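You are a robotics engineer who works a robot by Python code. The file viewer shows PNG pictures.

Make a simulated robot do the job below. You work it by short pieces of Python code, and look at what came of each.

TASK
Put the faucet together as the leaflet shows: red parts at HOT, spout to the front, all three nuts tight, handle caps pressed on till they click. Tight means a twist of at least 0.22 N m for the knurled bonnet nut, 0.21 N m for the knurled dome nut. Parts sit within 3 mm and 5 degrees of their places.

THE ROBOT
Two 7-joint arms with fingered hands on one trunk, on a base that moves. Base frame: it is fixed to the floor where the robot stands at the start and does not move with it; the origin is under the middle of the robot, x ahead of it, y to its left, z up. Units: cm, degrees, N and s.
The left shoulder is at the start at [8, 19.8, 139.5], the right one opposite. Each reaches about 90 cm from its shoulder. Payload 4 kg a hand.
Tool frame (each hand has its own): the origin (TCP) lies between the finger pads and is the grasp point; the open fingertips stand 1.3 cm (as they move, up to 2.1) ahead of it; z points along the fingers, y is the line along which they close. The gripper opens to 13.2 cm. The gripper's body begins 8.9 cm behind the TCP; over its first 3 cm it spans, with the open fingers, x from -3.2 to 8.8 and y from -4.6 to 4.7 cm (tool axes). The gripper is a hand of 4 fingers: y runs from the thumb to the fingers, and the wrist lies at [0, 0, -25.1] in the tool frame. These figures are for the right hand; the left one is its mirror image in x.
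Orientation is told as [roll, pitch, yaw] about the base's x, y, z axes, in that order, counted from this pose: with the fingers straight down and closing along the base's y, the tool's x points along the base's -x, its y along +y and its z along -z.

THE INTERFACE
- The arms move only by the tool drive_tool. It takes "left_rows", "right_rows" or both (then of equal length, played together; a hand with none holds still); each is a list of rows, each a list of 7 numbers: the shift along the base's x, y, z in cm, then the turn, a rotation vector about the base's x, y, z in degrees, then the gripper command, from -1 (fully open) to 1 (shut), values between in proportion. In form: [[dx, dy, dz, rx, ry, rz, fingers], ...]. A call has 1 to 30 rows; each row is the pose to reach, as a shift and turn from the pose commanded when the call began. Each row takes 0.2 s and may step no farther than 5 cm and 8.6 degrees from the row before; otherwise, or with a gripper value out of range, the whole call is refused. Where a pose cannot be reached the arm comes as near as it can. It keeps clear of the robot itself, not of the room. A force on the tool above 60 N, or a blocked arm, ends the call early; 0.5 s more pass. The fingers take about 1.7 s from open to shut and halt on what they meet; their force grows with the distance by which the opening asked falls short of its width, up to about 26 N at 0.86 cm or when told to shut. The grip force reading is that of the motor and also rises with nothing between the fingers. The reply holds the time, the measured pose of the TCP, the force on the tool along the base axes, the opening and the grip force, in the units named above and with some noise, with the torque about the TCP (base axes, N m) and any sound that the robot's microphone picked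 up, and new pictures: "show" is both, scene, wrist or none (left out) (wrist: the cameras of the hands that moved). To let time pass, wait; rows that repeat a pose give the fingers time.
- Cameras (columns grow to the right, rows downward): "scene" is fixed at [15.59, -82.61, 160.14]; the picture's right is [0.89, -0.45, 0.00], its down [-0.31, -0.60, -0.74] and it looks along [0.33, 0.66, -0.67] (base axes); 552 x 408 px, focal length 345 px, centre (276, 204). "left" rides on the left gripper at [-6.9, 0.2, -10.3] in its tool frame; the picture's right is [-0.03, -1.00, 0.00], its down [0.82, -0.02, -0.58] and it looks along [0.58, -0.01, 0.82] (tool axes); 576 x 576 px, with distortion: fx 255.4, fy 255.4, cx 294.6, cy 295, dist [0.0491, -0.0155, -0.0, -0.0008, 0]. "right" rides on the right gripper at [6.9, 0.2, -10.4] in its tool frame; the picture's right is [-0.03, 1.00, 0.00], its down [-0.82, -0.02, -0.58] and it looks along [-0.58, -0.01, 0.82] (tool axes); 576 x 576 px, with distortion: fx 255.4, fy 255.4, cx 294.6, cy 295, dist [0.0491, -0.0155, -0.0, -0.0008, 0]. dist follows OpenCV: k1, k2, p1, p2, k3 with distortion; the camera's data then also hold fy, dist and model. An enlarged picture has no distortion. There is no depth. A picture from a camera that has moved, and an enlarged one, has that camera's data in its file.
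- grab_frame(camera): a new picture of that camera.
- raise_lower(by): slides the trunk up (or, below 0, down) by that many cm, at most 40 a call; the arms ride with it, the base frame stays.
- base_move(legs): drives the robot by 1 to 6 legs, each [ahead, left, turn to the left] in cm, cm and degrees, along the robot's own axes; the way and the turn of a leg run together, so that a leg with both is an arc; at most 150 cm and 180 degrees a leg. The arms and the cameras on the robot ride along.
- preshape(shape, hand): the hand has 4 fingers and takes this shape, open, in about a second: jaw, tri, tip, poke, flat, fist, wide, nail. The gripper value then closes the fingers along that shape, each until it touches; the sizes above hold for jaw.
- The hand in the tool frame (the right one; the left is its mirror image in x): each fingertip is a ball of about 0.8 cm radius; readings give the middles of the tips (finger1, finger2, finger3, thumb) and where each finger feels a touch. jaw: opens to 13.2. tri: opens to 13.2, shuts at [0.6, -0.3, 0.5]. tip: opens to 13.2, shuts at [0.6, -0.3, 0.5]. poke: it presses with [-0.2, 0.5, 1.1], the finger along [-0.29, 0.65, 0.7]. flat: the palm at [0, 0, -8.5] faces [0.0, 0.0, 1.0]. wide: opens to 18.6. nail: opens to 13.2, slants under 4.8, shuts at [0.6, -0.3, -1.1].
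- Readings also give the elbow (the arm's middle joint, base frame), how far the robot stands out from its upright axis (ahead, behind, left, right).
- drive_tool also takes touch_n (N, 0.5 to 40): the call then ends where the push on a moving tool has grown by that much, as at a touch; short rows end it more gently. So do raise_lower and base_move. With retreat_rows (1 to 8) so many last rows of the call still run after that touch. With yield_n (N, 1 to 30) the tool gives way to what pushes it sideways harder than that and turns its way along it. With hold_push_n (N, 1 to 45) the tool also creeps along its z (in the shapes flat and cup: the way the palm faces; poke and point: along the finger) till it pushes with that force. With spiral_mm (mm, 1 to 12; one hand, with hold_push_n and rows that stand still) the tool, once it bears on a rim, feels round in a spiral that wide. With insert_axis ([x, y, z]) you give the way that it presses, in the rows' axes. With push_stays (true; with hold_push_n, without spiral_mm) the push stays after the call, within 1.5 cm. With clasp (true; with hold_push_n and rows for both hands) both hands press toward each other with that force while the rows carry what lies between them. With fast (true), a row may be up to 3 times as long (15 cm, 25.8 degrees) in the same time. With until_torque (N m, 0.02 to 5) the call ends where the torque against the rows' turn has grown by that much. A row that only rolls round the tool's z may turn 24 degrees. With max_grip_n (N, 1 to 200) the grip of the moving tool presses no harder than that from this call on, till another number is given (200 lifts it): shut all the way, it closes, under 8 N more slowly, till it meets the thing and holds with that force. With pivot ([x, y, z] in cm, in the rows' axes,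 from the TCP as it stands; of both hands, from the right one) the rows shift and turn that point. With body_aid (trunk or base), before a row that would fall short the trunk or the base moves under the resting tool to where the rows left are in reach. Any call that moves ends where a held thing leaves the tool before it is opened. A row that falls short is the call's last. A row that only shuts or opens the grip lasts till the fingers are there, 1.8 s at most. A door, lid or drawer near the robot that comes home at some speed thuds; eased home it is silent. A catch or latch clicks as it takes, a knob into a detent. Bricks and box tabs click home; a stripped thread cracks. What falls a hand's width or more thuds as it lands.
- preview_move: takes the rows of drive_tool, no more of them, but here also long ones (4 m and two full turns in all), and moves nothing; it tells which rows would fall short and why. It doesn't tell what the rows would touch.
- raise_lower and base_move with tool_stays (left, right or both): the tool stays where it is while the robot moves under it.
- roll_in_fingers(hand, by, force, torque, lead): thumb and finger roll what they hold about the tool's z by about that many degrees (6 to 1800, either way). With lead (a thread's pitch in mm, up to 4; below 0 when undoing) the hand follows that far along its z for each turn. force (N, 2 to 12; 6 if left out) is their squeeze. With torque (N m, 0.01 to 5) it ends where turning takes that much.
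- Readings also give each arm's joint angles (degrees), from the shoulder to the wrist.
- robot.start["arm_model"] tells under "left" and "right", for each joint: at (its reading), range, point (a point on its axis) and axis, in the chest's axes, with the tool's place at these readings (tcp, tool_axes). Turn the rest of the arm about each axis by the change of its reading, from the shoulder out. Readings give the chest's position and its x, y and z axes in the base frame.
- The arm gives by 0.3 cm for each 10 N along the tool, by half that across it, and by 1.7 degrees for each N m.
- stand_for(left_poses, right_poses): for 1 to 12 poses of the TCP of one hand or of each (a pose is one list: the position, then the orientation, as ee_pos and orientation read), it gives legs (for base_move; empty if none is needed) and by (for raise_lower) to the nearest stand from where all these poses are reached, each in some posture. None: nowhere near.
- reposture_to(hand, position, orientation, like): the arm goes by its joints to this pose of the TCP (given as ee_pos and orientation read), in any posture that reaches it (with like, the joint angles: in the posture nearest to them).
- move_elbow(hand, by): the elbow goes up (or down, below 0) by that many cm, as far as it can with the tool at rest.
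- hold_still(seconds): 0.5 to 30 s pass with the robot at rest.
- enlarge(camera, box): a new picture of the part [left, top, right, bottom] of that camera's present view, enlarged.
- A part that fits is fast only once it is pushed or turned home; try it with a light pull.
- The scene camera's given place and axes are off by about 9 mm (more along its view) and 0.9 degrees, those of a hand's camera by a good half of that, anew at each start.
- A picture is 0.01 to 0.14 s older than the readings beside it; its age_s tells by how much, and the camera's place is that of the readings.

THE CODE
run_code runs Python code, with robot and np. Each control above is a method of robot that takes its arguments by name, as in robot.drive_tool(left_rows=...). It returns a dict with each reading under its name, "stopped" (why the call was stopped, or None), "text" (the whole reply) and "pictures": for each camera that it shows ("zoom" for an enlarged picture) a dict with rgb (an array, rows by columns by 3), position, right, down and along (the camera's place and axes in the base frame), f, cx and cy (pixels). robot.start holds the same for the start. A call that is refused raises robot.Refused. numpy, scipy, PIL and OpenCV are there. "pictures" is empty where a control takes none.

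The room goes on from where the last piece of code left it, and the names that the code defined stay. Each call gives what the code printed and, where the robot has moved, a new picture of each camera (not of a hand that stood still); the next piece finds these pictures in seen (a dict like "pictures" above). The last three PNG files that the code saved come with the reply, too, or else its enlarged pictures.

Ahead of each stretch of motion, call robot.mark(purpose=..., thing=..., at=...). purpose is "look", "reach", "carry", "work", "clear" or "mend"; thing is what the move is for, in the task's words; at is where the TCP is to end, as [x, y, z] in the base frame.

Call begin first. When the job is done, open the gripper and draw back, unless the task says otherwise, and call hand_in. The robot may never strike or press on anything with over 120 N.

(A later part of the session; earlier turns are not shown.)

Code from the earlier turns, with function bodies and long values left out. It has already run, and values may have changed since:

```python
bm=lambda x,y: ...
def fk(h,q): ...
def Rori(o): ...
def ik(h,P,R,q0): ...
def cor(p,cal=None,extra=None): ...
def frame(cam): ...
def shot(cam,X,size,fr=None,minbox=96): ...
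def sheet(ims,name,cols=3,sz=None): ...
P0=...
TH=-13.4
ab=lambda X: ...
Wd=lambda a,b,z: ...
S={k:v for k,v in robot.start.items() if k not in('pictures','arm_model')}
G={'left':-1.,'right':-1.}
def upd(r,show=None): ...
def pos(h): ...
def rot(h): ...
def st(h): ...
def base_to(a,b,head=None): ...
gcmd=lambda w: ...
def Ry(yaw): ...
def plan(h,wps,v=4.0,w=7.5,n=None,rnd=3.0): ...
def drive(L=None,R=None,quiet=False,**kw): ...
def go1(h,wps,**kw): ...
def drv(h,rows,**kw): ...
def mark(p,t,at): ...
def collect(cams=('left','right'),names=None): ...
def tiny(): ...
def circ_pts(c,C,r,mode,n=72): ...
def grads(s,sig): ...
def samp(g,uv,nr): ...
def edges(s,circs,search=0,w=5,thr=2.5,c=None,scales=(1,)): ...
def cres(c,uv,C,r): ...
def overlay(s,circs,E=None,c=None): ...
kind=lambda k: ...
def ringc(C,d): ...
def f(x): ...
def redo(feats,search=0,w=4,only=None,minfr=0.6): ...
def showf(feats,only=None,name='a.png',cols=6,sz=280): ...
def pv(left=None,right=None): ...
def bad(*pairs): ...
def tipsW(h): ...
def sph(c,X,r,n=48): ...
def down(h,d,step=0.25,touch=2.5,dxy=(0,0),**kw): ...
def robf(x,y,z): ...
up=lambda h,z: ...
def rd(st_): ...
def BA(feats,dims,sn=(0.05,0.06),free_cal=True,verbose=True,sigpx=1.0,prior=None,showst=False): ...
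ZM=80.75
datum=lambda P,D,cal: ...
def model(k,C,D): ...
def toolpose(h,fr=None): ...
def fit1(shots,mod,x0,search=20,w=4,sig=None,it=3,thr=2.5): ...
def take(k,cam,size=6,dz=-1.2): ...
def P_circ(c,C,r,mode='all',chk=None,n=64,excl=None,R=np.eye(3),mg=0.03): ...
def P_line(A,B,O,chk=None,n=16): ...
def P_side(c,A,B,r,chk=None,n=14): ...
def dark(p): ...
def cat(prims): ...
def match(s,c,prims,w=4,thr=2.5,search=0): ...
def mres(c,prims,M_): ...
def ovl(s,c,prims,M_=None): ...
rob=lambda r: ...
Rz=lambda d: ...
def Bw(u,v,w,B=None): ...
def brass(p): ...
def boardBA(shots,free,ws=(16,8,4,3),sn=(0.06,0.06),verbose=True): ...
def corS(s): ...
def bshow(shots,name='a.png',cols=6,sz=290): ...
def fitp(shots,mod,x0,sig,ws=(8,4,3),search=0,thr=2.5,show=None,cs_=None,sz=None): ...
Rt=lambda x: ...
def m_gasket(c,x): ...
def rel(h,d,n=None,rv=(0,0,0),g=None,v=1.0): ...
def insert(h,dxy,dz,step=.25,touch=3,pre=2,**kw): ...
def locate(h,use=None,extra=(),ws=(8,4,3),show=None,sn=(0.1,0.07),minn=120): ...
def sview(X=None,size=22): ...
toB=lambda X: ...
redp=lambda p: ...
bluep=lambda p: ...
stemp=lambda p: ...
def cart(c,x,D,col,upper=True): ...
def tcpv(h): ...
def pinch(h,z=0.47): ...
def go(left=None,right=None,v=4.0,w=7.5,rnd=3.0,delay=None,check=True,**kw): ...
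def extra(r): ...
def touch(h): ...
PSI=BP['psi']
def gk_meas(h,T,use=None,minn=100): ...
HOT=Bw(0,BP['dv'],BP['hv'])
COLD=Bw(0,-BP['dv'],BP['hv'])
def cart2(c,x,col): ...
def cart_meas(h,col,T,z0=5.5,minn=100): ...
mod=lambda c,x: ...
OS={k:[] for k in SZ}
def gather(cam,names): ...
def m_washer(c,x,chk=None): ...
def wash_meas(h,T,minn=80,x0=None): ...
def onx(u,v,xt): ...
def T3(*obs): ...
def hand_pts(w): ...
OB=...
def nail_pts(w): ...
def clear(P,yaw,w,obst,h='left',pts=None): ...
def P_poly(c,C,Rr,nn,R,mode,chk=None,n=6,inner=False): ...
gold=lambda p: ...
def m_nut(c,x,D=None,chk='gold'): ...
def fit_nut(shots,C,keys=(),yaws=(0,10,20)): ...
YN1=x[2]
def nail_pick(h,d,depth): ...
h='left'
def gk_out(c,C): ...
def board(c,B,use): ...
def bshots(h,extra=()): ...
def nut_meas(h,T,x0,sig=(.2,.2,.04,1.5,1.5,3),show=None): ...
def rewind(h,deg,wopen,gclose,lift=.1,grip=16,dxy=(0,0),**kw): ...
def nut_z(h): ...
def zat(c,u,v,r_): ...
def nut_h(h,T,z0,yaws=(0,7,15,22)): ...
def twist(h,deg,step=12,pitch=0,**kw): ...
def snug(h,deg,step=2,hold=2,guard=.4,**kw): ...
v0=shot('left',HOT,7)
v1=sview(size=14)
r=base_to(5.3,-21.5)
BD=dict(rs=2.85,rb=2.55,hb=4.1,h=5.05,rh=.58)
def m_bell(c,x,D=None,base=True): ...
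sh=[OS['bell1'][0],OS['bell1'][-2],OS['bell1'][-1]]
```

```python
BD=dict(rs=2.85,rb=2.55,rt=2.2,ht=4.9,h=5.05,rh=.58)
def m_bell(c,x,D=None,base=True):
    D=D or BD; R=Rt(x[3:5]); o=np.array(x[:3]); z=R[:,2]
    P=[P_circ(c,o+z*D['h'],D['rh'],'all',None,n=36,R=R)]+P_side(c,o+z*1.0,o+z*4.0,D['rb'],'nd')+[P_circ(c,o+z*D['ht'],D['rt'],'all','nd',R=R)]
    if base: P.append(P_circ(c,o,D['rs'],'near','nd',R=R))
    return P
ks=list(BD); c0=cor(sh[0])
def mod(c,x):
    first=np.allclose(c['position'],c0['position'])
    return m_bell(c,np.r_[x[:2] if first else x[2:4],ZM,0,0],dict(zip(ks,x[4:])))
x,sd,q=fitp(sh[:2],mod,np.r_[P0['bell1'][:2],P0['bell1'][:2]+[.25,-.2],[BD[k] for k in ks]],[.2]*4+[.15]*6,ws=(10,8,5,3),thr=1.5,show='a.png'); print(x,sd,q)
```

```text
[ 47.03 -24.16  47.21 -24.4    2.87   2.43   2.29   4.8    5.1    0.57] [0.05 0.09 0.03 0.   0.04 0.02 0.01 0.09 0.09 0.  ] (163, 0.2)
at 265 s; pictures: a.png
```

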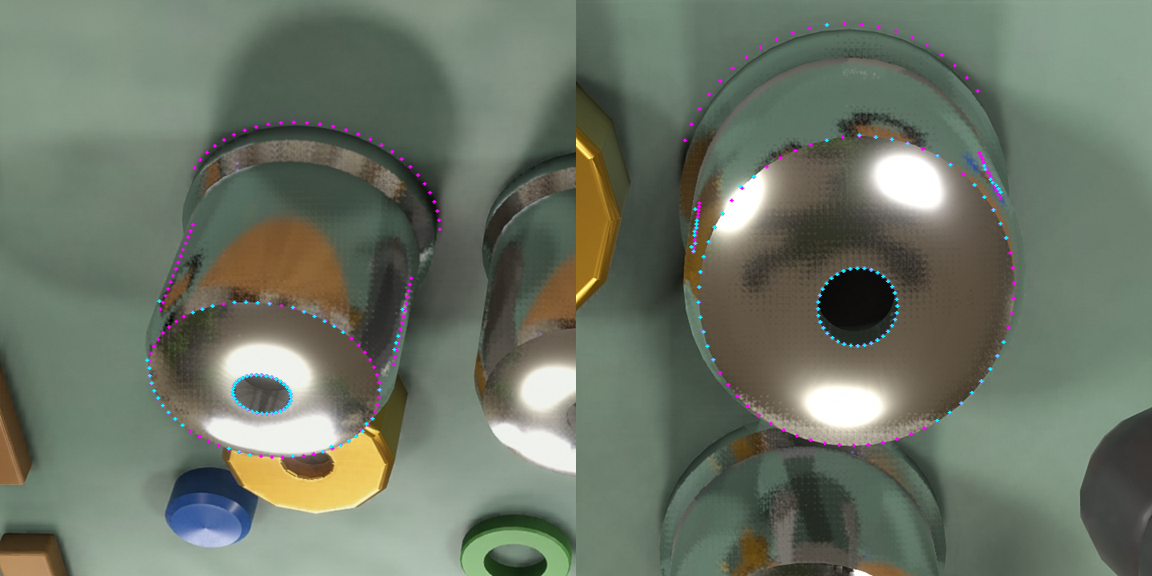

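```python
BD.update(rs=2.78,rb=2.55,rt=2.29,ht=4.77,h=5.07,rh=.57)
def m_top(c,x,D=None):
    D=D or BD; R=Rt(x[3:5]); o=np.array(x[:3]); z=R[:,2]
    return [P_circ(c,o+z*D['h'],D['rh'],'all',None,n=36,R=R),P_circ(c,o+z*D['ht'],D['rt'],'all','nd',R=R)]
h='left'; P0['bell1']=np.r_[47.15,-24.32,ZM]; C=P0['bell1']
mark('reach','bell cover',C+[0,0,4.15])
r=go(left=[(C+[0,0,7.2],TH+180,gcmd(5.3))],v=2.5)
s=shot(h,C+[0,0,4.5],7); xb,sd,q=fitp([s],m_top,np.r_[C,0,0],[.3,.3,.08,.01,.01],ws=(10,5,3),search=30,thr=1.5); ims=fitp.ims; d=xb[:3]-tcpv(h)[0]; print(xb,q,d)
assert np.linalg.norm(d[:2])<.5
r=insert(h,d[:2],-d[2]-4.15,step=.5,touch=3,pre=1); touch(h)
s=shot(h,C+[0,0,4.5],7); xb,sd,q=fitp([s],m_top,xb,[.3,.3,.08,.01,.01],ws=(10,5,3),search=30,thr=1.5); d=xb[:3]-tcpv(h)[0]; print(xb,q,d)
sheet(ims+fitp.ims,'a.png',2,400)
```

```text
left t 267.0 pos [ 47.04 -24.32  88.02] ab [ 51.4  -12.76] ori [0.2, 0.0, 166.9] F [0.2, 1.1, -0.6] T [-0.01, -0.03, -0.01] open 5.42 grip 0.0
[ 47.16 -24.24  80.74  -0.    -0.  ] (64, 0.39) [-0.15  0.06 -7.32]
left t 269.0 pos [ 46.81 -24.09  84.73] ab [ 51.12 -12.59] ori [0.1, 0.0, 167.0] F [0.0, 0.4, 0.4] T [-0.01, 0.02, -0.03] open 5.42 grip 0.1
left touch None
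[ 47.08 -24.26  80.65  -0.    -0.  ] (48, 0.18) [ 0.02 -0.1  -4.06]
at 269 s; pictures: scene, left, a.png
```

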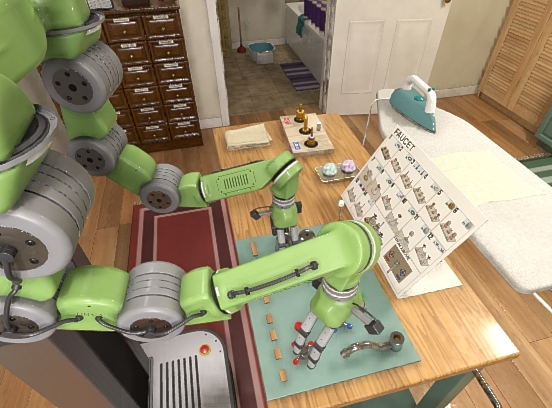

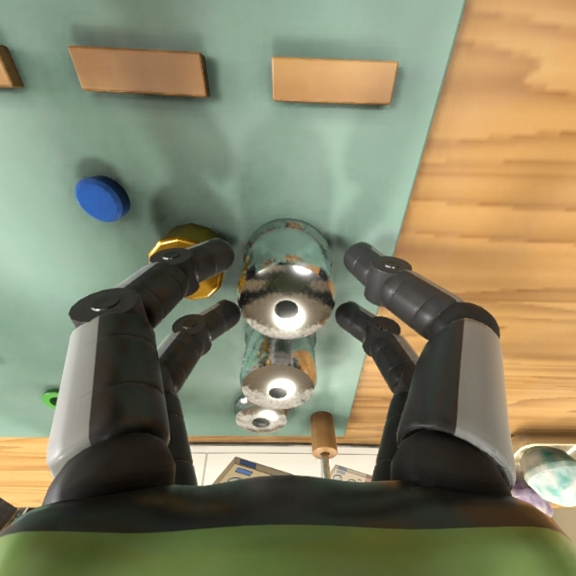

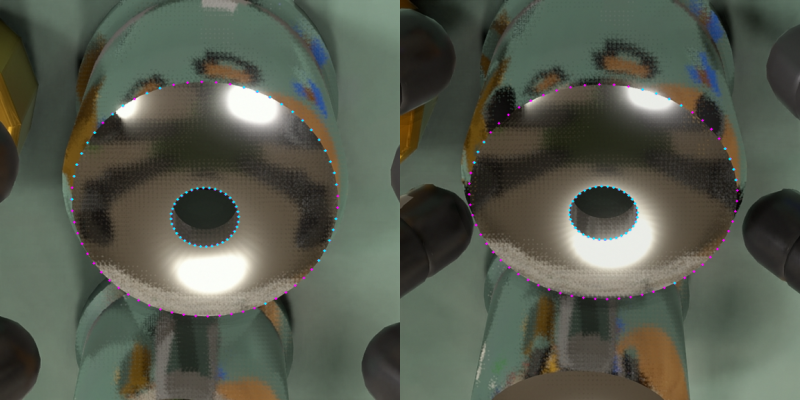

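```python
r=drive(L=[[0,-.06,0.05,0,0,0,gcmd(1.8)]]*3,max_grip_n=12); touch(h)
assert all(t is not None for t in S['left_touch'])
s=shot(h,C+[0,0,4.5],7); xb,sd,q=fitp([s],m_top,xb,[.3,.3,.05,1,1],ws=(10,5,3),search=20,thr=1.5); BT={'left':rot(h).T@(xb[:3]-tcpv(h)[0])}; print(xb,q,BT)
YN=YN1+150; Pn=P0['nut1']
print(clear(Pn+[0,0,2.25],YN,3.6,dict(bell2=OB['bell2'],cap=(P0['bcap'],1.05,81.7)),'right'))
mark('carry','bell cover',robf(48,27,97))
r=go(left=[(up('left',93),None,None),(robf(48,27,97),PSI+135,None)],v=3.5,rnd=2,quiet=True); touch('left')
mark('reach','second bonnet nut',Pn+[0,0,2.25])
r=go(right=[(Pn+Wd(0,-6,13),YN,gcmd(4.5)),(Pn+[0,0,8],YN,gcmd(3.7)),(Pn+[0,0,4.4],YN,None)],v=3,rnd=1.5)
h='right'; s=shot(h,Pn+[0,0,1.2],6); xn,sd,q=fitp([s],m_nut,np.r_[Pn,0,0,YN1],[.3,.3,.06,.01,.01,3],ws=(10,5,3),search=30); d=xn[:3]-tcpv(h)[0]; print(xn,q,d)
sheet(fitp.ims,'a.png',1,400)
```

```text
left t 270.5 pos [ 46.9  -24.17  84.84] ab [ 51.22 -12.64] ori [0.2, 0.0, 166.9] F [-0.5, -0.2, 0.1] T [0.01, -0.05, -0.03] open 3.62 grip 8.5
left touch [[-1.47, 1.94, 0.5], [1.39, 2.19, 0.58], [1.43, -2.22, 0.53], [-1.49, -2.08, 0.47]]
[ 47.14 -24.32  80.72  -0.27  -0.33] (52, 0.3) {'left': array([ 0.01, -0.03,  4.14])}
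{'bell2': 0.23, 'cap': 0.87}
left touch [[-1.53, 1.96, 0.57], [1.51, 2.16, 0.5], [1.45, -2.18, 0.49], [-1.56, -2.13, 0.36]]
right t 277.1 pos [ 45.35 -29.77  85.34] ab [ 51.01 -18.45] ori [0.1, -0.1, 137.3] F [0.9, -1.0, 0.8] T [0.03, 0.01, 0.01] open 3.86 grip 0.0
[ 45.4  -29.49  80.71   0.     0.   -13.07] (55, 0.62) [ 0.05  0.02 -4.44]
at 277 s; pictures: scene, right, left, a.png
```

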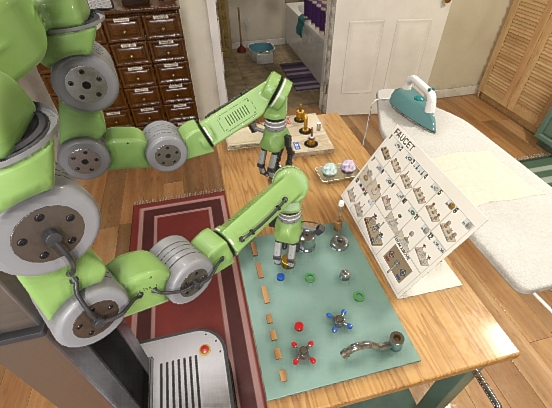

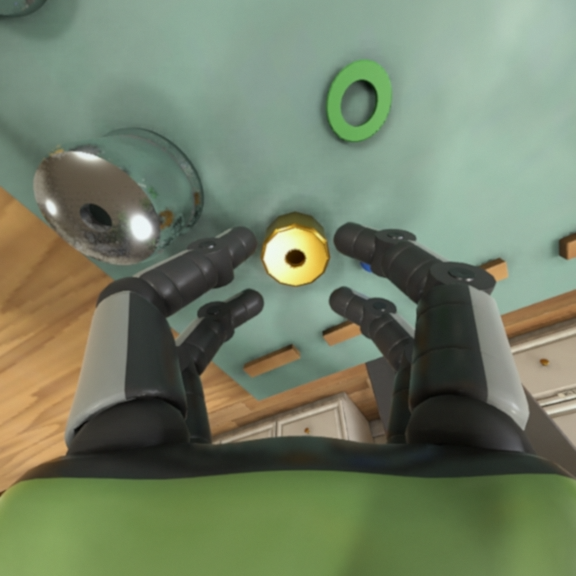

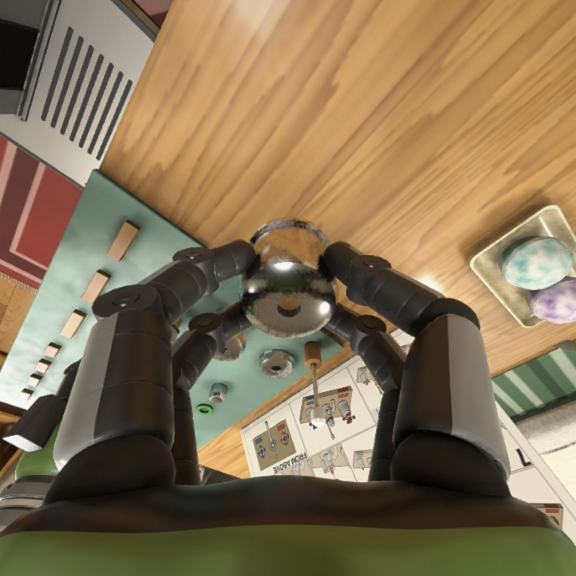

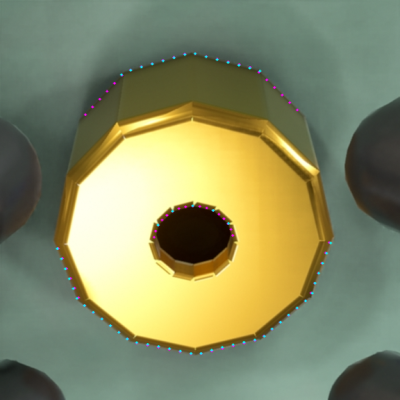

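```python
G['right']=gcmd(3.45)
r=insert(h,d[:2],-d[2]-2.2,step=.45,touch=3,pre=1); touch(h); assert not r['stopped']
r=drive(R=[[0,0,0,0,0,0,gcmd(.5)]]*3,max_grip_n=12); touch(h)
assert all(t is not None for t in S['right_touch'])
s=shot(h,Pn+[0,0,1.2],6.5); xn,sd,q=fitp([s],lambda c,x:m_nut(c,x,chk='nd'),xn,[.3,.3,.06,.5,.5,3],ws=(10,5,3),search=20); NT=rot(h).T@(xn[:3]-tcpv(h)[0]); print(xn,q,NT); ims=fitp.ims
mark('carry','second bonnet nut and bell cover',robf(50,-12,96))
r=go([(robf(50,16,97),PSI+90,None)],[(up('right',91),None,None),(robf(50,-12,96.5),165,None)],v=3,rnd=1.5); print(S['right_joint angles'])
r=base_to(11.8,47.8); touch('left'); touch('right')
sheet(ims+[shot('scene',P0['bell2'],14)],'a.png',2,400)
```

```text
right t 278.8 pos [ 45.38 -29.72  82.8 ] ab [ 51.03 -18.39] ori [0.2, -0.2, 137.3] F [-0.7, -0.3, 1.0] T [-0.02, -0.03, -0.02] open 3.34 grip 0.1
right touch None
right t 280.5 pos [ 45.36 -29.67  82.9 ] ab [ 51.   -18.35] ori [0.2, -0.1, 137.3] F [-0.1, -0.2, 0.0] T [0.01, -0.01, -0.02] open 2.18 grip 12.1
right touch [[1.55, 1.36, 0.38], [-1.56, 1.22, 0.38], [-1.52, -1.25, 0.44], [1.41, -1.28, 0.32]]
[ 45.26 -29.51  80.68  -0.23  -0.18 -13.76] (39, 0.73) [ 0.05 -0.05  2.07]
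left t 284.0 pos [ 52.13 -19.25  97.06] ab [55.17 -6.64] ori [0.3, 0.1, 73.0] F [-0.3, 0.2, -1.5] T [0.02, -0.03, 0.0] open 3.62 grip 12.1
right t 284.0 pos [ 45.85 -46.5   96.46] ab [ 55.38 -34.61] ori [-0.2, 0.1, 165.4] F [-0.6, -0.6, -1.4] T [-0.01, -0.02, -0.01] open 2.21 grip 12.2
[-10.9, -15.6, 84.7, 40.2, 126.0, 140.4, -131.7]
base [11.84 46.66] -13.6 chest [22.88, 43.24, 133.91]
left touch [[-1.5, 1.98, 0.51], [1.5, 2.12, 0.51], [1.45, -2.31, 0.47], [-1.46, -2.04, 0.41]]
right touch [[1.5, 1.29, 0.43], [-1.48, 1.23, 0.36], [-1.48, -1.35, 0.43], [1.57, -1.22, 0.43]]
at 289 s; pictures: scene, right, left, a.png
```

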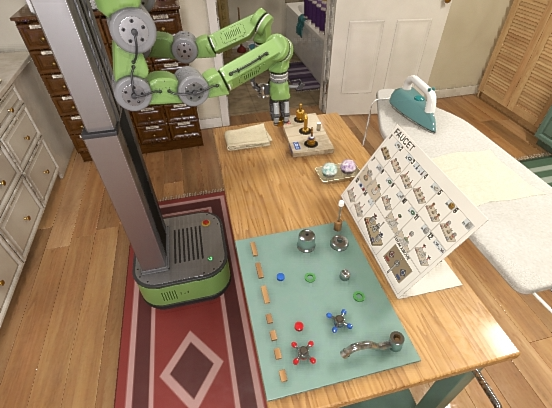

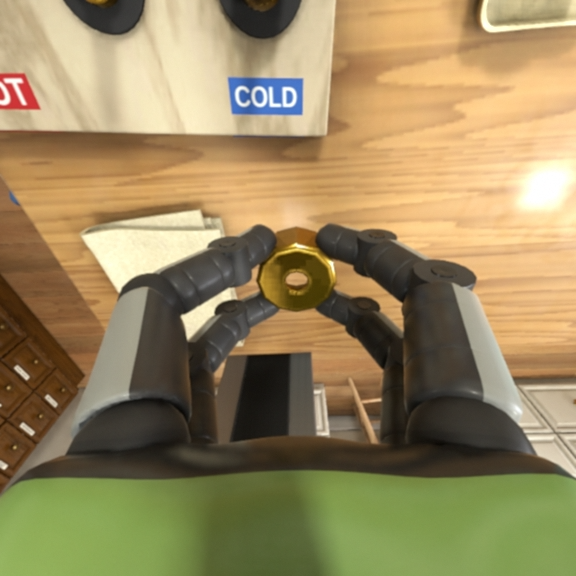

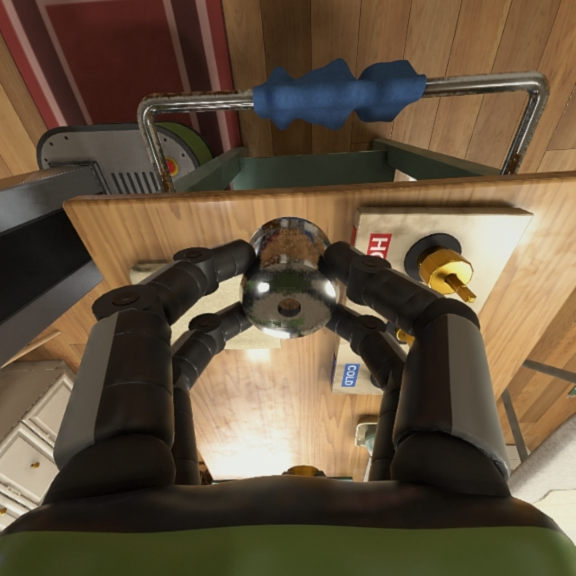

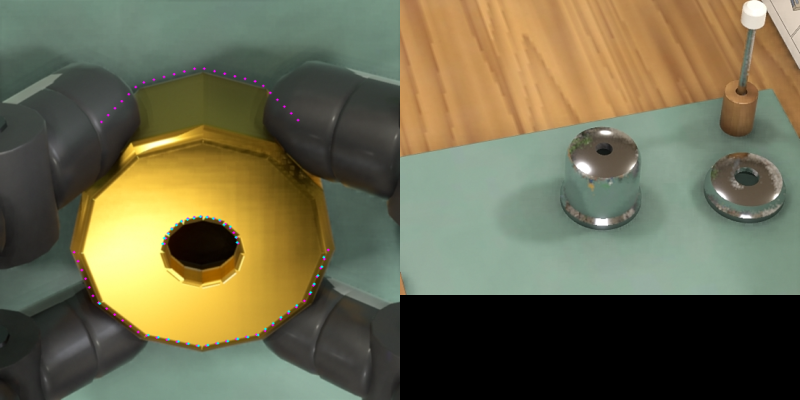

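```python
h='right'; P=np.r_[COLD[:2]+[.05,-.05],92.6]
mark('carry','bonnet nut on COLD',np.r_[COLD[:2],87])
r=go(right=[(P+[0,0,2],195,None),(P,None,None)],v=3,rnd=1); print(S['right_joint angles'])
def nut_meas(h,T,zt,yaw,sig=(.1,.1,.04,1,1,3)):
    locate(h,minn=90); s=shot(h,tcpv(h)[0]-[0,0,1],6.5); sh=corS(s)['position']-cor(s)['position']
    x,sd,q=fitp([s],lambda c,x:m_nut(c,x,chk='nd2'),np.r_[tcpv(h)[0]+sh-[0,0,zt],0,0,yaw],sig,ws=(8,5,3),search=10,thr=2)
    top=x[:3]+Rt(x[3:5])[:,2]*2.2
    print(x,q,'need bottom',T[:2]-x[:2],'top',T[:2]-top[:2],'in tool',rot(h).T@(x[:3]-sh-tcpv(h)[0])); return x
xn=nut_meas(h,COLD,2.15,195-1); sheet(fitp.ims,'a.png',1,450); bshow(locate.sh,'b.png')
```

```text
right t 290.8 pos [82.27 18.35 92.62] ab [75.78 36.92] ori [-0.1, 0.2, -165.0] F [0.7, 0.7, -1.5] T [-0.02, 0.0, 0.01] open 2.21 grip 12.0
[-9.8, 29.6, 46.0, 19.8, 141.0, 117.0, -147.9]
locate right [-0.13 -0.1  -0.03  0.    0.    0.01] sd [0.02 0.02 0.01] good 123 of 138 0.43
[ 82.06  18.65  90.41   0.22  -0.65 192.71] (46, 0.75) need bottom [-0.05 -0.1 ] top [-0.02 -0.09] in tool [-0.02 -0.03  2.1 ]
at 291 s; pictures: scene, right, a.png, b.png
```

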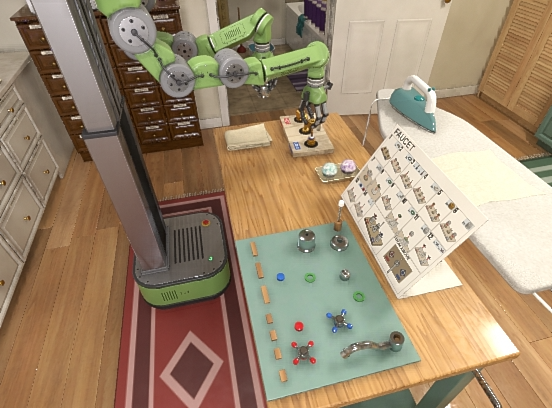

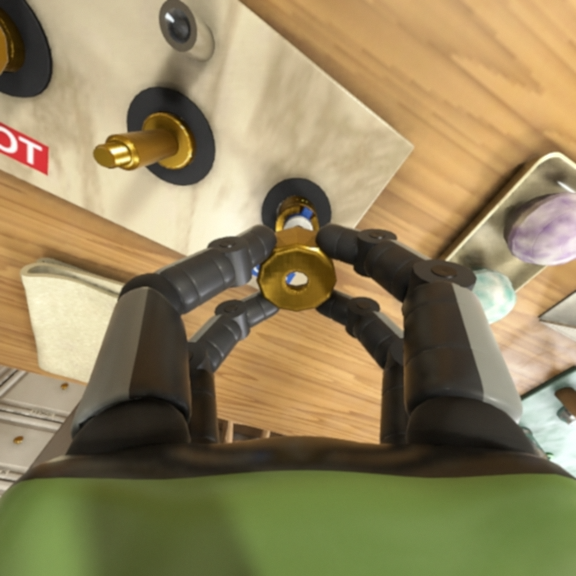

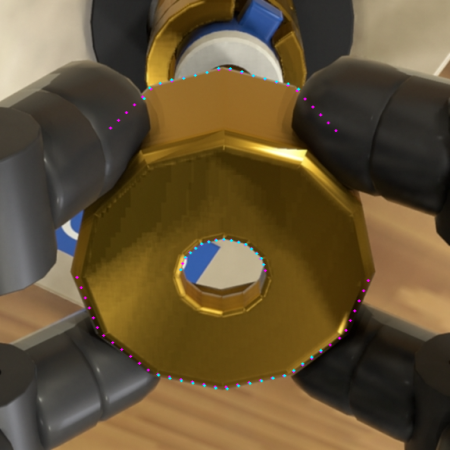

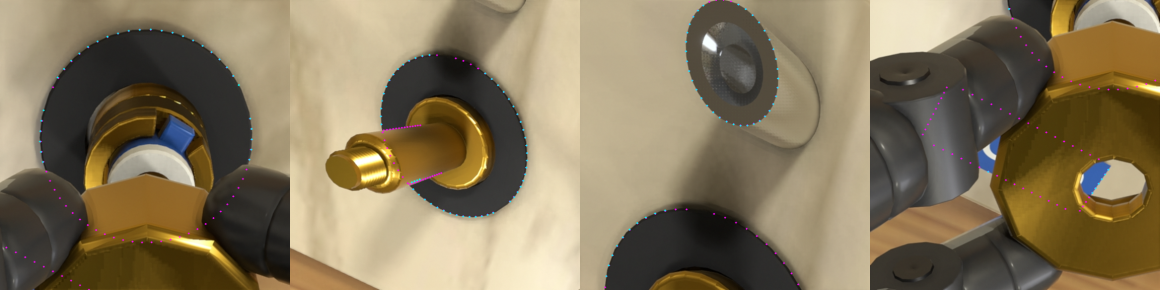

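```python
d=np.r_[COLD[:2]-xn[:2],88.15-xn[2]]
r=drive(R=rel(h,d,4),quiet=True); xn=nut_meas(h,COLD,2.1,xn[5]); ims=fitp.ims
need=COLD[:2]-xn[:2]; assert locate.ok and np.linalg.norm(need)<.2
r=insert(h,need*.8,3.9,step=.3,touch=3.5,pre=1); touch(h); print(S['right_joint angles'],S['chest position'])
xn=nut_meas(h,COLD,2.1,xn[5]); sheet(ims+fitp.ims,'a.png',2,400)
```

```text
locate right [-0.13 -0.15  0.06  0.02  0.    0.02] sd [0.02 0.02 0.02] good 129 of 137 0.27
[ 82.12  18.71  88.25  -0.03  -0.16 193.5 ] (46, 0.71) need bottom [-0.11 -0.16] top [-0.1  -0.16] in tool [-0.01 -0.07  2.05]
STOPPED: stopped in row 9 (right hand): the force on the tool changed by as much as was asked; the commanded pose now lies on the row's line, as far along as the tool got
right t 294.3 pos [82.06 18.21 88.55] ab [75.61 36.73] ori [-0.1, 0.2, -165.0] F [1.0, 0.2, -1.4] T [-0.01, 0.0, 0.03] open 2.2 grip 11.9
right touch [[1.45, 1.32, 0.35], [-1.45, 1.31, 0.34], [-1.54, -1.3, 0.33], [1.46, -1.44, 0.38]]
[-9.8, 30.3, 39.7, 21.1, 144.4, 110.6, -144.6] [23.04, 43.09, 133.85]
locate right [-0.15 -0.08  0.09  0.04 -0.03 -0.01] sd [0.02 0.02 0.02] good 87 of 92 0.29
[ 82.03  18.63  86.48   0.44  -0.53 193.39] (42, 0.94) need bottom [-0.02 -0.07] top [ 0.   -0.05] in tool [ 0.   -0.06  2.05]
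at 294 s; pictures: scene, right, a.png
```

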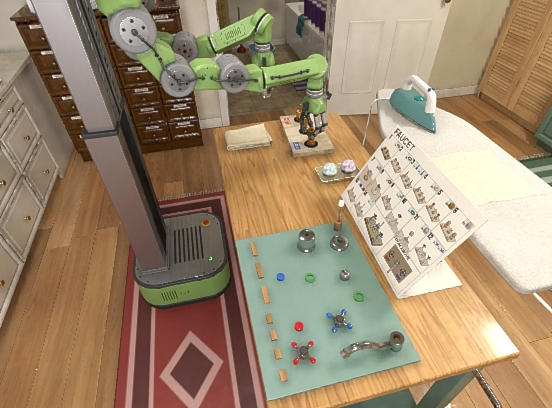

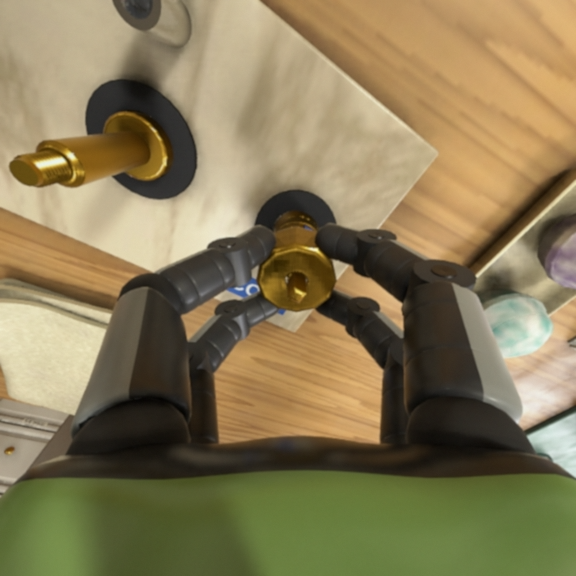

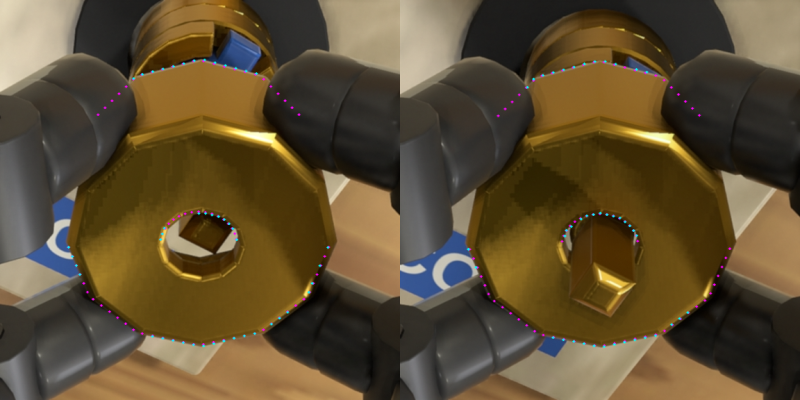

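```python
r=insert(h,(-.01,-.07),2.2,step=.25,touch=3.5,pre=1); touch(h); print(S['right_joint angles'])
xn=nut_meas(h,COLD,2.05,xn[5]); sheet(fitp.ims,'a.png',2,400)
```

```text
STOPPED: stopped in row 10 (right hand): the force on the tool changed by as much as was asked; the commanded pose now lies on the row's line, as far along as the tool got
right t 296.9 pos [81.99 18.33 86.98] ab [75.51 36.83] ori [-0.1, 0.3, -165.0] F [1.0, 1.6, -0.9] T [0.04, 0.0, -0.01] open 2.23 grip 12.3
right touch [[1.48, 1.3, 0.37], [-1.56, 1.31, 0.32], [-1.46, -1.27, 0.42], [1.54, -1.43, 0.38]]
[-9.7, 31.3, 36.4, 21.3, 146.0, 107.5, -143.2]
locate right [-0.12 -0.08 -0.12  0.06 -0.03 -0.03] sd [0.02 0.02 0.01] good 97 of 106 0.26
[ 82.01  18.57  84.85  -0.96   0.77 193.89] (37, 0.47) need bottom [ 0.   -0.01] top [-0.03 -0.05] in tool [-0.02 -0.04  2.04]
at 297 s; pictures: scene, right, a.png
```

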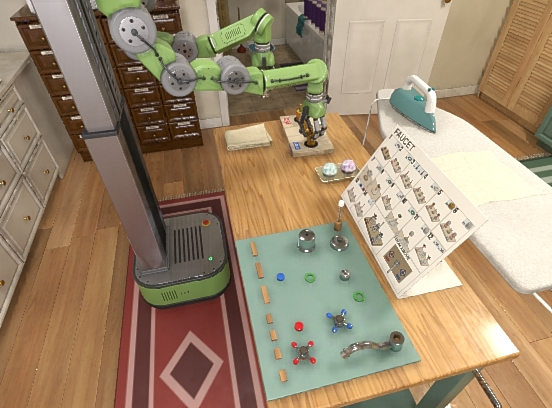

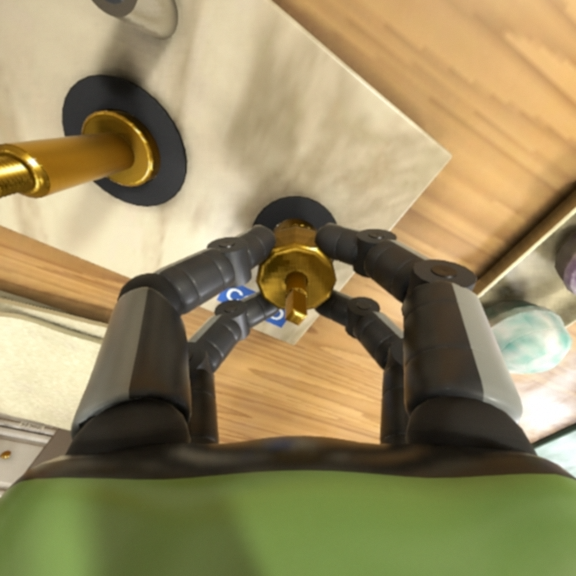

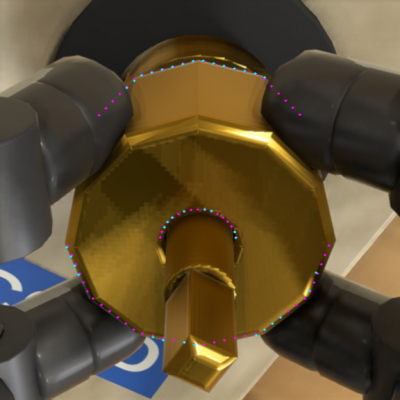

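```python
mark('work','bonnet nut on COLD',pos(h))
r=twist(h,-300,12,hold_push_n=3.5,until_torque=0.13,max_grip_n=16); print(S['right_joint angles'])
x=nut_h(h,COLD,84.72,yaws=(-3,))
for i in range(4):
    if r['stopped']: break
    dz=x[2]+2.05-(tcpv(h)[0][2]); dz=float(np.clip(dz,-.1,.3))
    r=rewind(h,300,4.0,gcmd(.5),lift=dz,quiet=True)
    assert all(t is not None for t in S['right_touch']) and not r['stopped']
    r=twist(h,-300,17 if i<3 else 13,pitch=.15,until_torque=0.14)
    x=nut_h(h,COLD,x[2]-.125,yaws=(-3,))
print(S['right_joint angles']); sheet(fitp.ims,'a.png',1,400)
```

```text
right t 302.4 pos [82.1  18.28 86.83] ab [75.63 36.81] ori [-0.4, 0.1, -105.3] F [0.7, 0.7, 1.6] T [-0.04, -0.02, 0.05] open 2.23 grip 16.2
[-9.8, 40.1, 7.1, 49.3, 139.7, 119.2, 151.1]
locate right [-0.09 -0.15 -0.04  0.02 -0.02  0.01] sd [0.03 0.03 0.04] good 29 of 30 0.08
nut [   0.     -0.01   84.66    0.11    0.08 -105.94] 0.025258019452521954 (49, 0.49) rel yaw -0.639237903595955 tcp above 2.0445232332687624
right t 313.0 pos [82.07 18.25 86.42] ab [75.61 36.77] ori [-0.4, 0.1, -104.7] F [-0.5, -1.2, 0.4] T [-0.02, -0.02, -0.01] open 2.12 grip 11.2
locate right [-0.06 -0.18 -0.08  0.03 -0.02  0.03] sd [0.02 0.03 0.03] good 39 of 41 0.17
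nut [  -0.     -0.     84.53    0.      0.05 -105.08] 0.026932732603764463 (51, 0.63) rel yaw -0.37836928726706276 tcp above 1.7280691524872651
right t 322.1 pos [82.15 18.31 86.64] ab [75.67 36.85] ori [-0.2, 0.0, -105.0] F [1.8, 0.3, 0.7] T [-0.04, 0.0, 0.05] open 2.23 grip 15.8
locate right [-0.09 -0.2   0.01  0.02 -0.03  0.05] sd [0.02 0.03 0.03] good 36 of 39 0.32
nut [   0.01   -0.     84.43    0.      0.03 -110.49] 0.028552988656282297 (46, 0.73) rel yaw -5.48504442602011 tcp above 2.12896049599307
right t 331.1 pos [82.15 18.52 86.23] ab [75.62 37.05] ori [-0.1, 0.2, -105.3] F [-1.7, 1.9, -0.7] T [0.03, 0.04, 0.05] open 2.18 grip 16.3
locate right [-0.21 -0.08 -0.05  0.01 -0.04  0.01] sd [0.02 0.02 0.03] good 32 of 33 0.08
nut [   0.03   -0.     84.36    0.07    0.09 -109.  ] 0.022189754199345966 (53, 0.69) rel yaw -3.69741834790959 tcp above 1.8527993151213735
right t 341.5 pos [82.22 18.35 86.52] ab [75.73 36.9 ] ori [-0.3, -0.1, -105.0] F [0.3, 1.4, -1.1] T [-0.01, 0.0, 0.01] open 2.38 grip 14.9
locate right [-0.09 -0.27 -0.01  0.04 -0.02  0.03] sd [0.03 0.03 0.04] good 30 of 33 0.15
nut [   0.02    0.01   84.24   -0.03    0.04 -108.98] 0.03345255024290933 (43, 0.94) rel yaw -3.9803696398223565 tcp above 2.1948361057223025
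[-9.9, 41.2, 4.2, 50.5, 140.2, 118.1, 151.5]
at 341 s; pictures: scene, right, a.png
```

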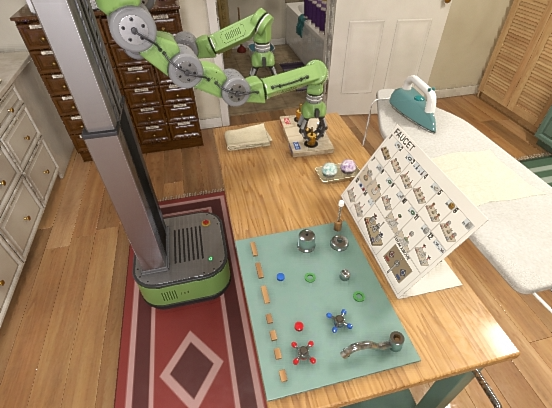

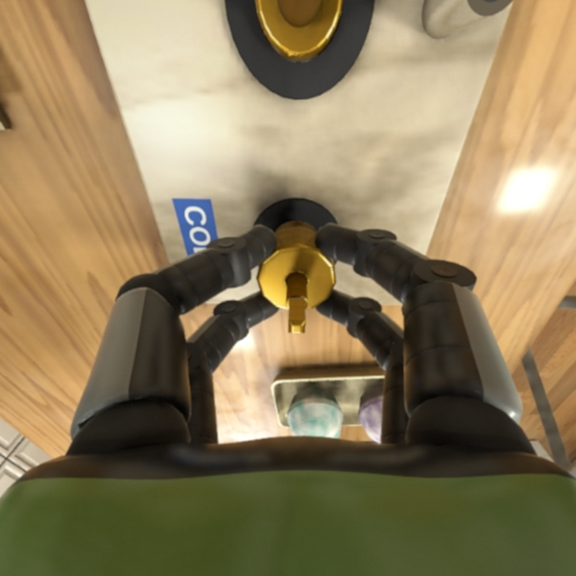

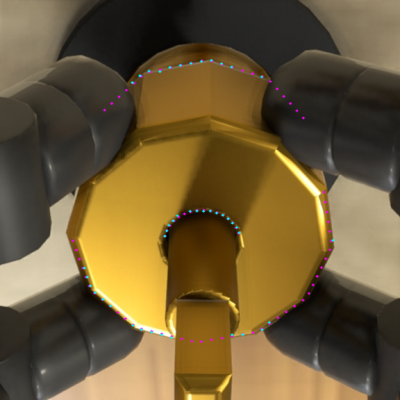

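```python
r=rewind(h,266,4.0,gcmd(.5),lift=-.05,quiet=True); touch(h)
assert all(t is not None for t in S['right_touch']) and not r['stopped']
r=twist(h,-230,9,pitch=.15,until_torque=0.13); print(S['right_joint angles'])
x=nut_h(h,COLD,84.22,yaws=(-3,))
if r['stopped']:
    r=snug(h,-9,max_grip_n=24); x=nut_h(h,COLD,84.22,yaws=(-1,))
sheet(fitp.ims,'a.png',1,400)
```

```text
right touch [[1.55, 1.33, 0.39], [-1.46, 1.33, 0.41], [-1.57, -1.31, 0.43], [1.55, -1.27, 0.43]]
STOPPED: stopped in row 8 (right hand): the torque grew by the amount asked; the commanded pose is now the measured one
right t 349.2 pos [82.13 18.48 86.25] ab [75.61 37.01] ori [0.1, -0.1, 98.5] F [-1.2, 1.8, -0.7] T [0.01, -0.04, 0.02] open 2.25 grip 16.5
[-9.8, 35.7, 19.5, 37.5, 142.7, 113.3, -49.4]
locate right [ 0.05 -0.05  0.03  0.03 -0.06 -0.09] sd [0.01 0.02 0.02] good 236 of 259 0.27
nut [ 0.02 -0.02 84.26 -0.05  0.02 97.6 ] 0.032880369984241244 (35, 0.67) rel yaw -0.9043073452961607 tcp above 2.0288565414399073
right t 352.3 pos [82.12 18.52 86.3 ] ab [75.59 37.05] ori [0.3, -0.1, 90.0] F [0.5, 1.8, -1.0] T [-0.01, -0.04, 0.24] open 2.29 grip 24.1
locate right [-0.06 -0.02  0.02  0.02 -0.02 -0.  ] sd [0.01 0.02 0.01] good 317 of 337 0.24
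nut [ 0.   -0.01 84.23 -0.12  0.02 92.77] 0.032727295594348754 (37, 0.65) rel yaw 2.7703679865781226 tcp above 2.0064857481073233
at 352 s; pictures: scene, right, a.png
```

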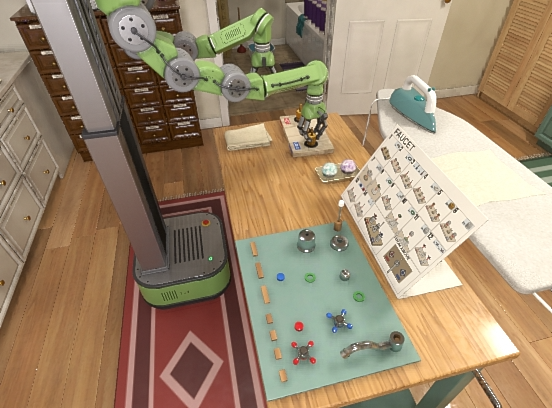

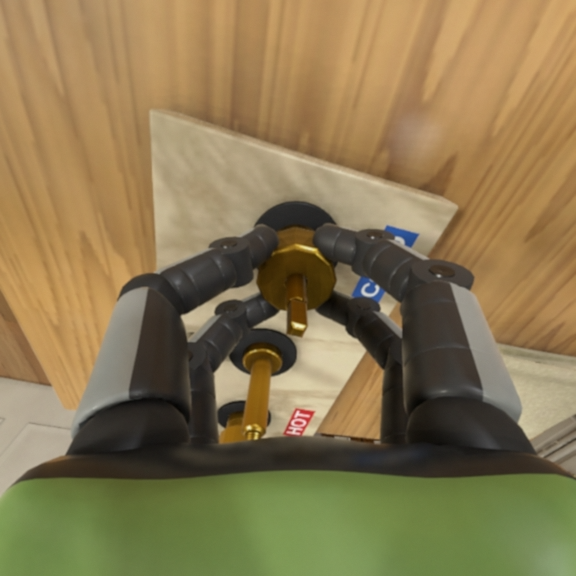

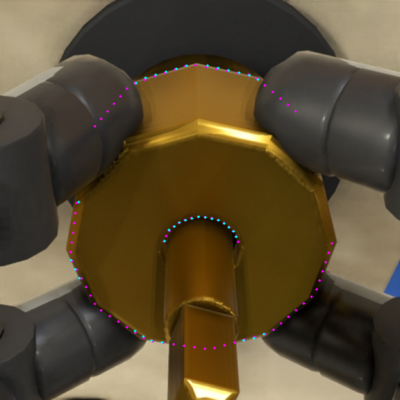

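```python
r=snug(h,-8,step=1.6,guard=.17); x=nut_h(h,COLD,84.22,yaws=(-1,)); tiny()
```

```text
right t 355.0 pos [82.12 18.52 86.3 ] ab [75.59 37.05] ori [0.0, 0.1, 82.1] F [0.9, 1.7, 0.3] T [-0.03, 0.04, 0.3] open 2.29 grip 24.7
locate right [ 0.04 -0.03  0.06  0.04 -0.1  -0.02] sd [0.01 0.01 0.01] good 353 of 372 0.3
nut [ 0.01 -0.03 84.27 -0.06  0.04 83.77] 0.03248040861551417 (36, 0.73) rel yaw 1.665601193100727 tcp above 1.952455004328769
at 355 s; pictures: scene, right, t.png
```

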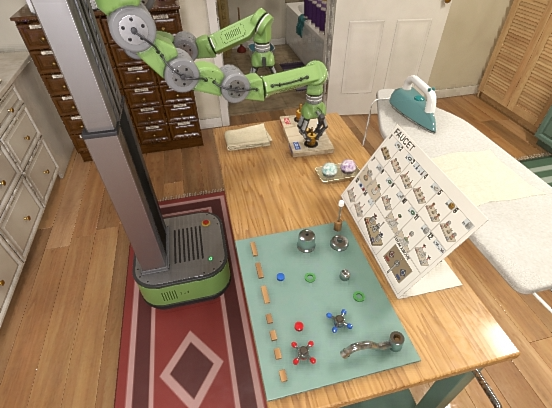

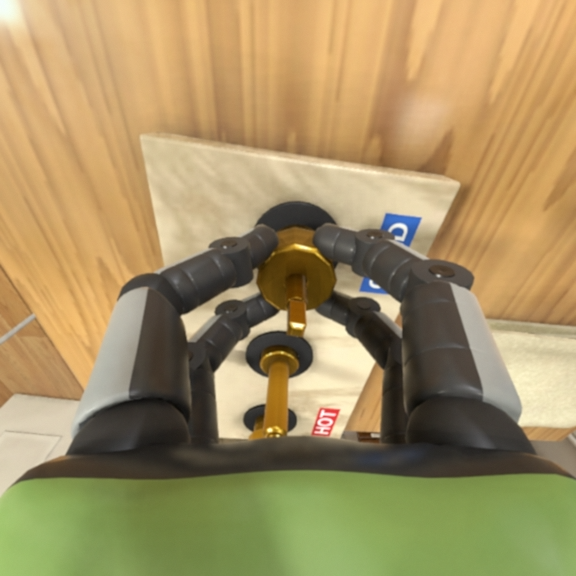

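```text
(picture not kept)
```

```python
r=snug(h,-4,step=1.4,guard=.12); Tn2=S['right_torque'][2]
mark('clear','bonnet nut on COLD',robf(48,-8,96))
r=drive(R=[[0,0,0,0,0,1.5,gcmd(4.2)]]*2,quiet=True)
r=go(right=[(up('right',93),None,None),(robf(48,-10,96),TH,gcmd(5.4))],rnd=1.5)
h='left'; P=np.r_[HOT[:2]+[.1,-.1],94.8]
mark('carry','bell cover on HOT',np.r_[HOT[:2],86.8])
r=go(left=[(P+[0,0,1.5],PSI+90,None),(P,None,None)],v=3,rnd=1)
def bell_meas(h,T,bt,D=None,zc=.5,size=7,minn=90):
    locate(h,minn=minn); s=shot(h,tcpv(h)[0]+[0,0,zc],size); sh=corS(s)['position']-cor(s)['position']
    x,sd,q=fitp([s],lambda c,x:m_top(c,x,D),np.r_[tcpv(h)[0]+sh+rot(h)@bt,0,0],(.1,.1,.04,.7,.7),ws=(10,5,3),search=10,thr=1.5)
    top=x[:3]+Rt(x[3:5])[:,2]*(D or BD)['h']
    print(x,q,'need bottom',T[:2]-x[:2],'top',T[:2]-top[:2],'in tool',rot(h).T@(x[:3]-sh-tcpv(h)[0])); return x,top
xb,top=bell_meas(h,HOT,BT[h]); sheet(fitp.ims+[sview(size=14)],'a.png',2,450)
```

```text
right t 356.9 pos [82.13 18.52 86.29] ab [75.6  37.05] ori [0.3, 0.0, 78.3] F [0.9, 1.4, -0.7] T [0.06, -0.02, 0.39] open 2.26 grip 24.1
right t 363.0 pos [66.63 21.66 95.84] ab [59.8  36.51] ori [-0.1, -0.1, -13.2] F [0.0, 0.2, -0.3] T [0.02, 0.03, 0.03] open 5.38 grip 0.1
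left t 365.8 pos [88.08 37.72 94.8 ] ab [76.94 57.11] ori [0.2, 0.3, 72.9] F [-0.2, -0.7, -2.3] T [-0.04, 0.02, -0.01] open 3.61 grip 11.9
locate left [-0.14 -0.19 -0.02 -0.02 -0.06  0.01] sd [0.03 0.03 0.02] good 236 of 243 0.19
[87.98 37.78 90.68 -0.52  0.04] (70, 0.37) need bottom [-0.01  0.14] top [-0.02  0.09] in tool [-0.03 -0.1   4.1 ]
at 366 s; pictures: scene, right, left, a.png
```

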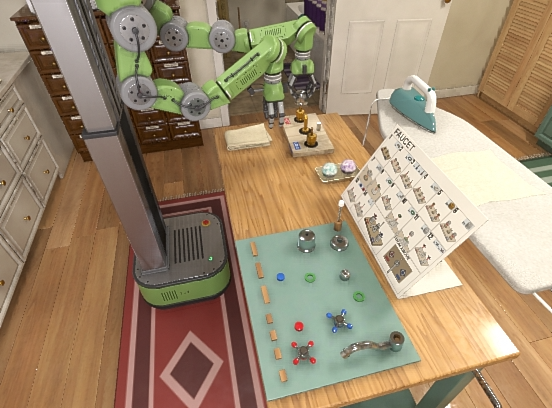

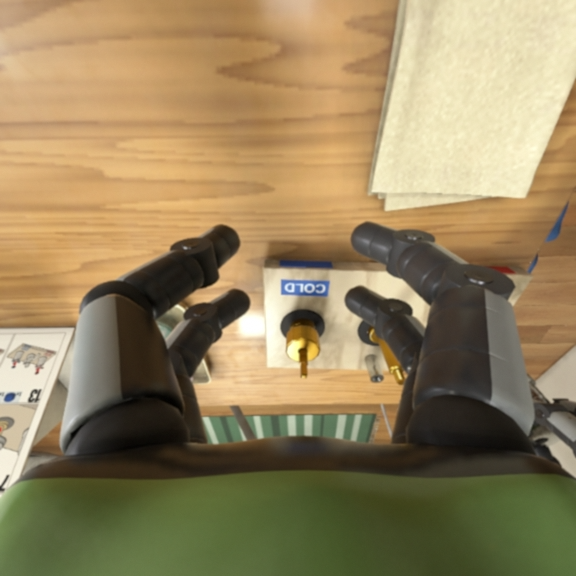

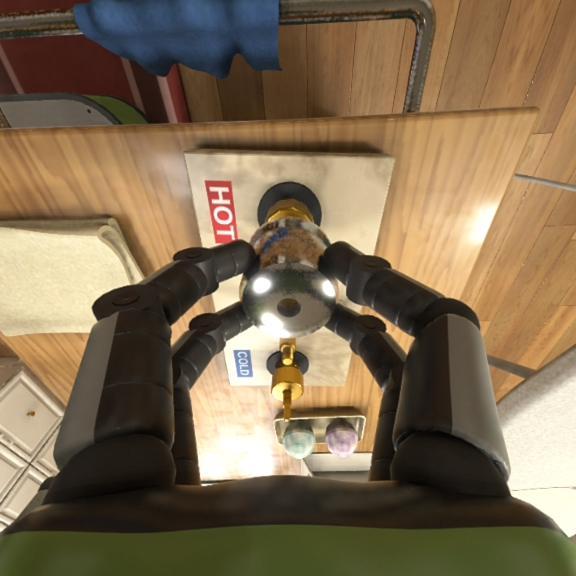

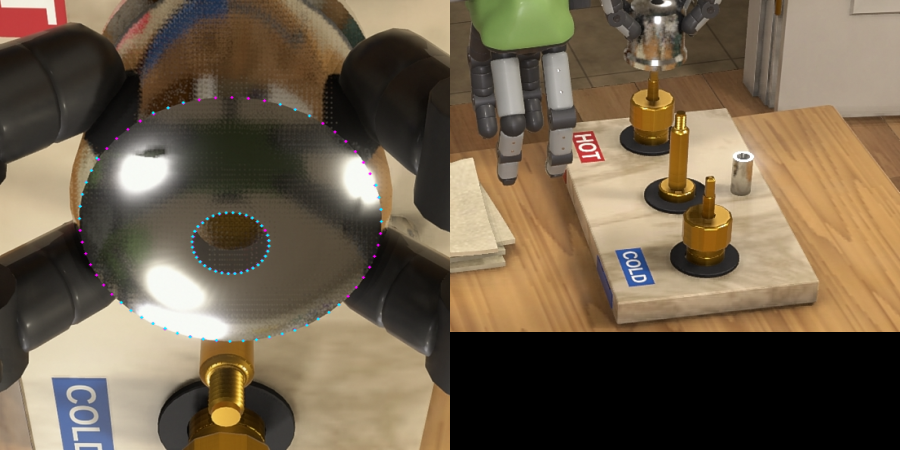

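```python
def bell_place(h,T,xb,top,bt):
    d=np.r_[T[:2]-top[:2],87.0-xb[2]]
    r=drv(h,rel(h,d,5),quiet=True); xb,top=bell_meas(h,T,bt)
    for k in range(3):
        need=T[:2]-top[:2]; assert locate.ok and np.linalg.norm(need)<.25
        r=insert(h,need*.8,xb[2]-82.4,step=.3,touch=3.5,pre=1); xb,top=bell_meas(h,T,bt,minn=60)
        if xb[2]<82.85: break
    return xb
xb=bell_place(h,HOT,xb,top,BT[h]); sheet(fitp.ims+[shot('scene',HOT,8)],'a.png',2,450)
```

```text
locate left [ 0.06 -0.18 -0.04 -0.01 -0.06 -0.05] sd [0.01 0.02 0.01] good 347 of 356 0.18
[88.09 37.85 86.92 -0.55  0.12] (65, 0.39) need bottom [-0.12  0.06] top [-0.13  0.01] in tool [-0.02 -0.06  4.1 ]
STOPPED: stopped in row 17 (left hand): the force on the tool changed by as much as was asked; the commanded pose now lies on the row's line, as far along as the tool got
left t 371.6 pos [88.09 38.03 86.89] ab [76.88 57.41] ori [0.2, 0.3, 72.9] F [-0.2, -0.3, 0.1] T [0.01, 0.0, 0.0] open 3.62 grip 12.3
locate left [ 0.1  -0.06 -0.01 -0.03 -0.1   0.11] sd [0.01 0.01 0.01] good 339 of 362 0.24
[87.94 37.93 82.7  -0.17 -0.06] (62, 0.44) need bottom [ 0.03 -0.02] top [ 0.03 -0.03] in tool [-0.04 -0.08  4.11]
at 372 s; pictures: scene, left, a.png
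```

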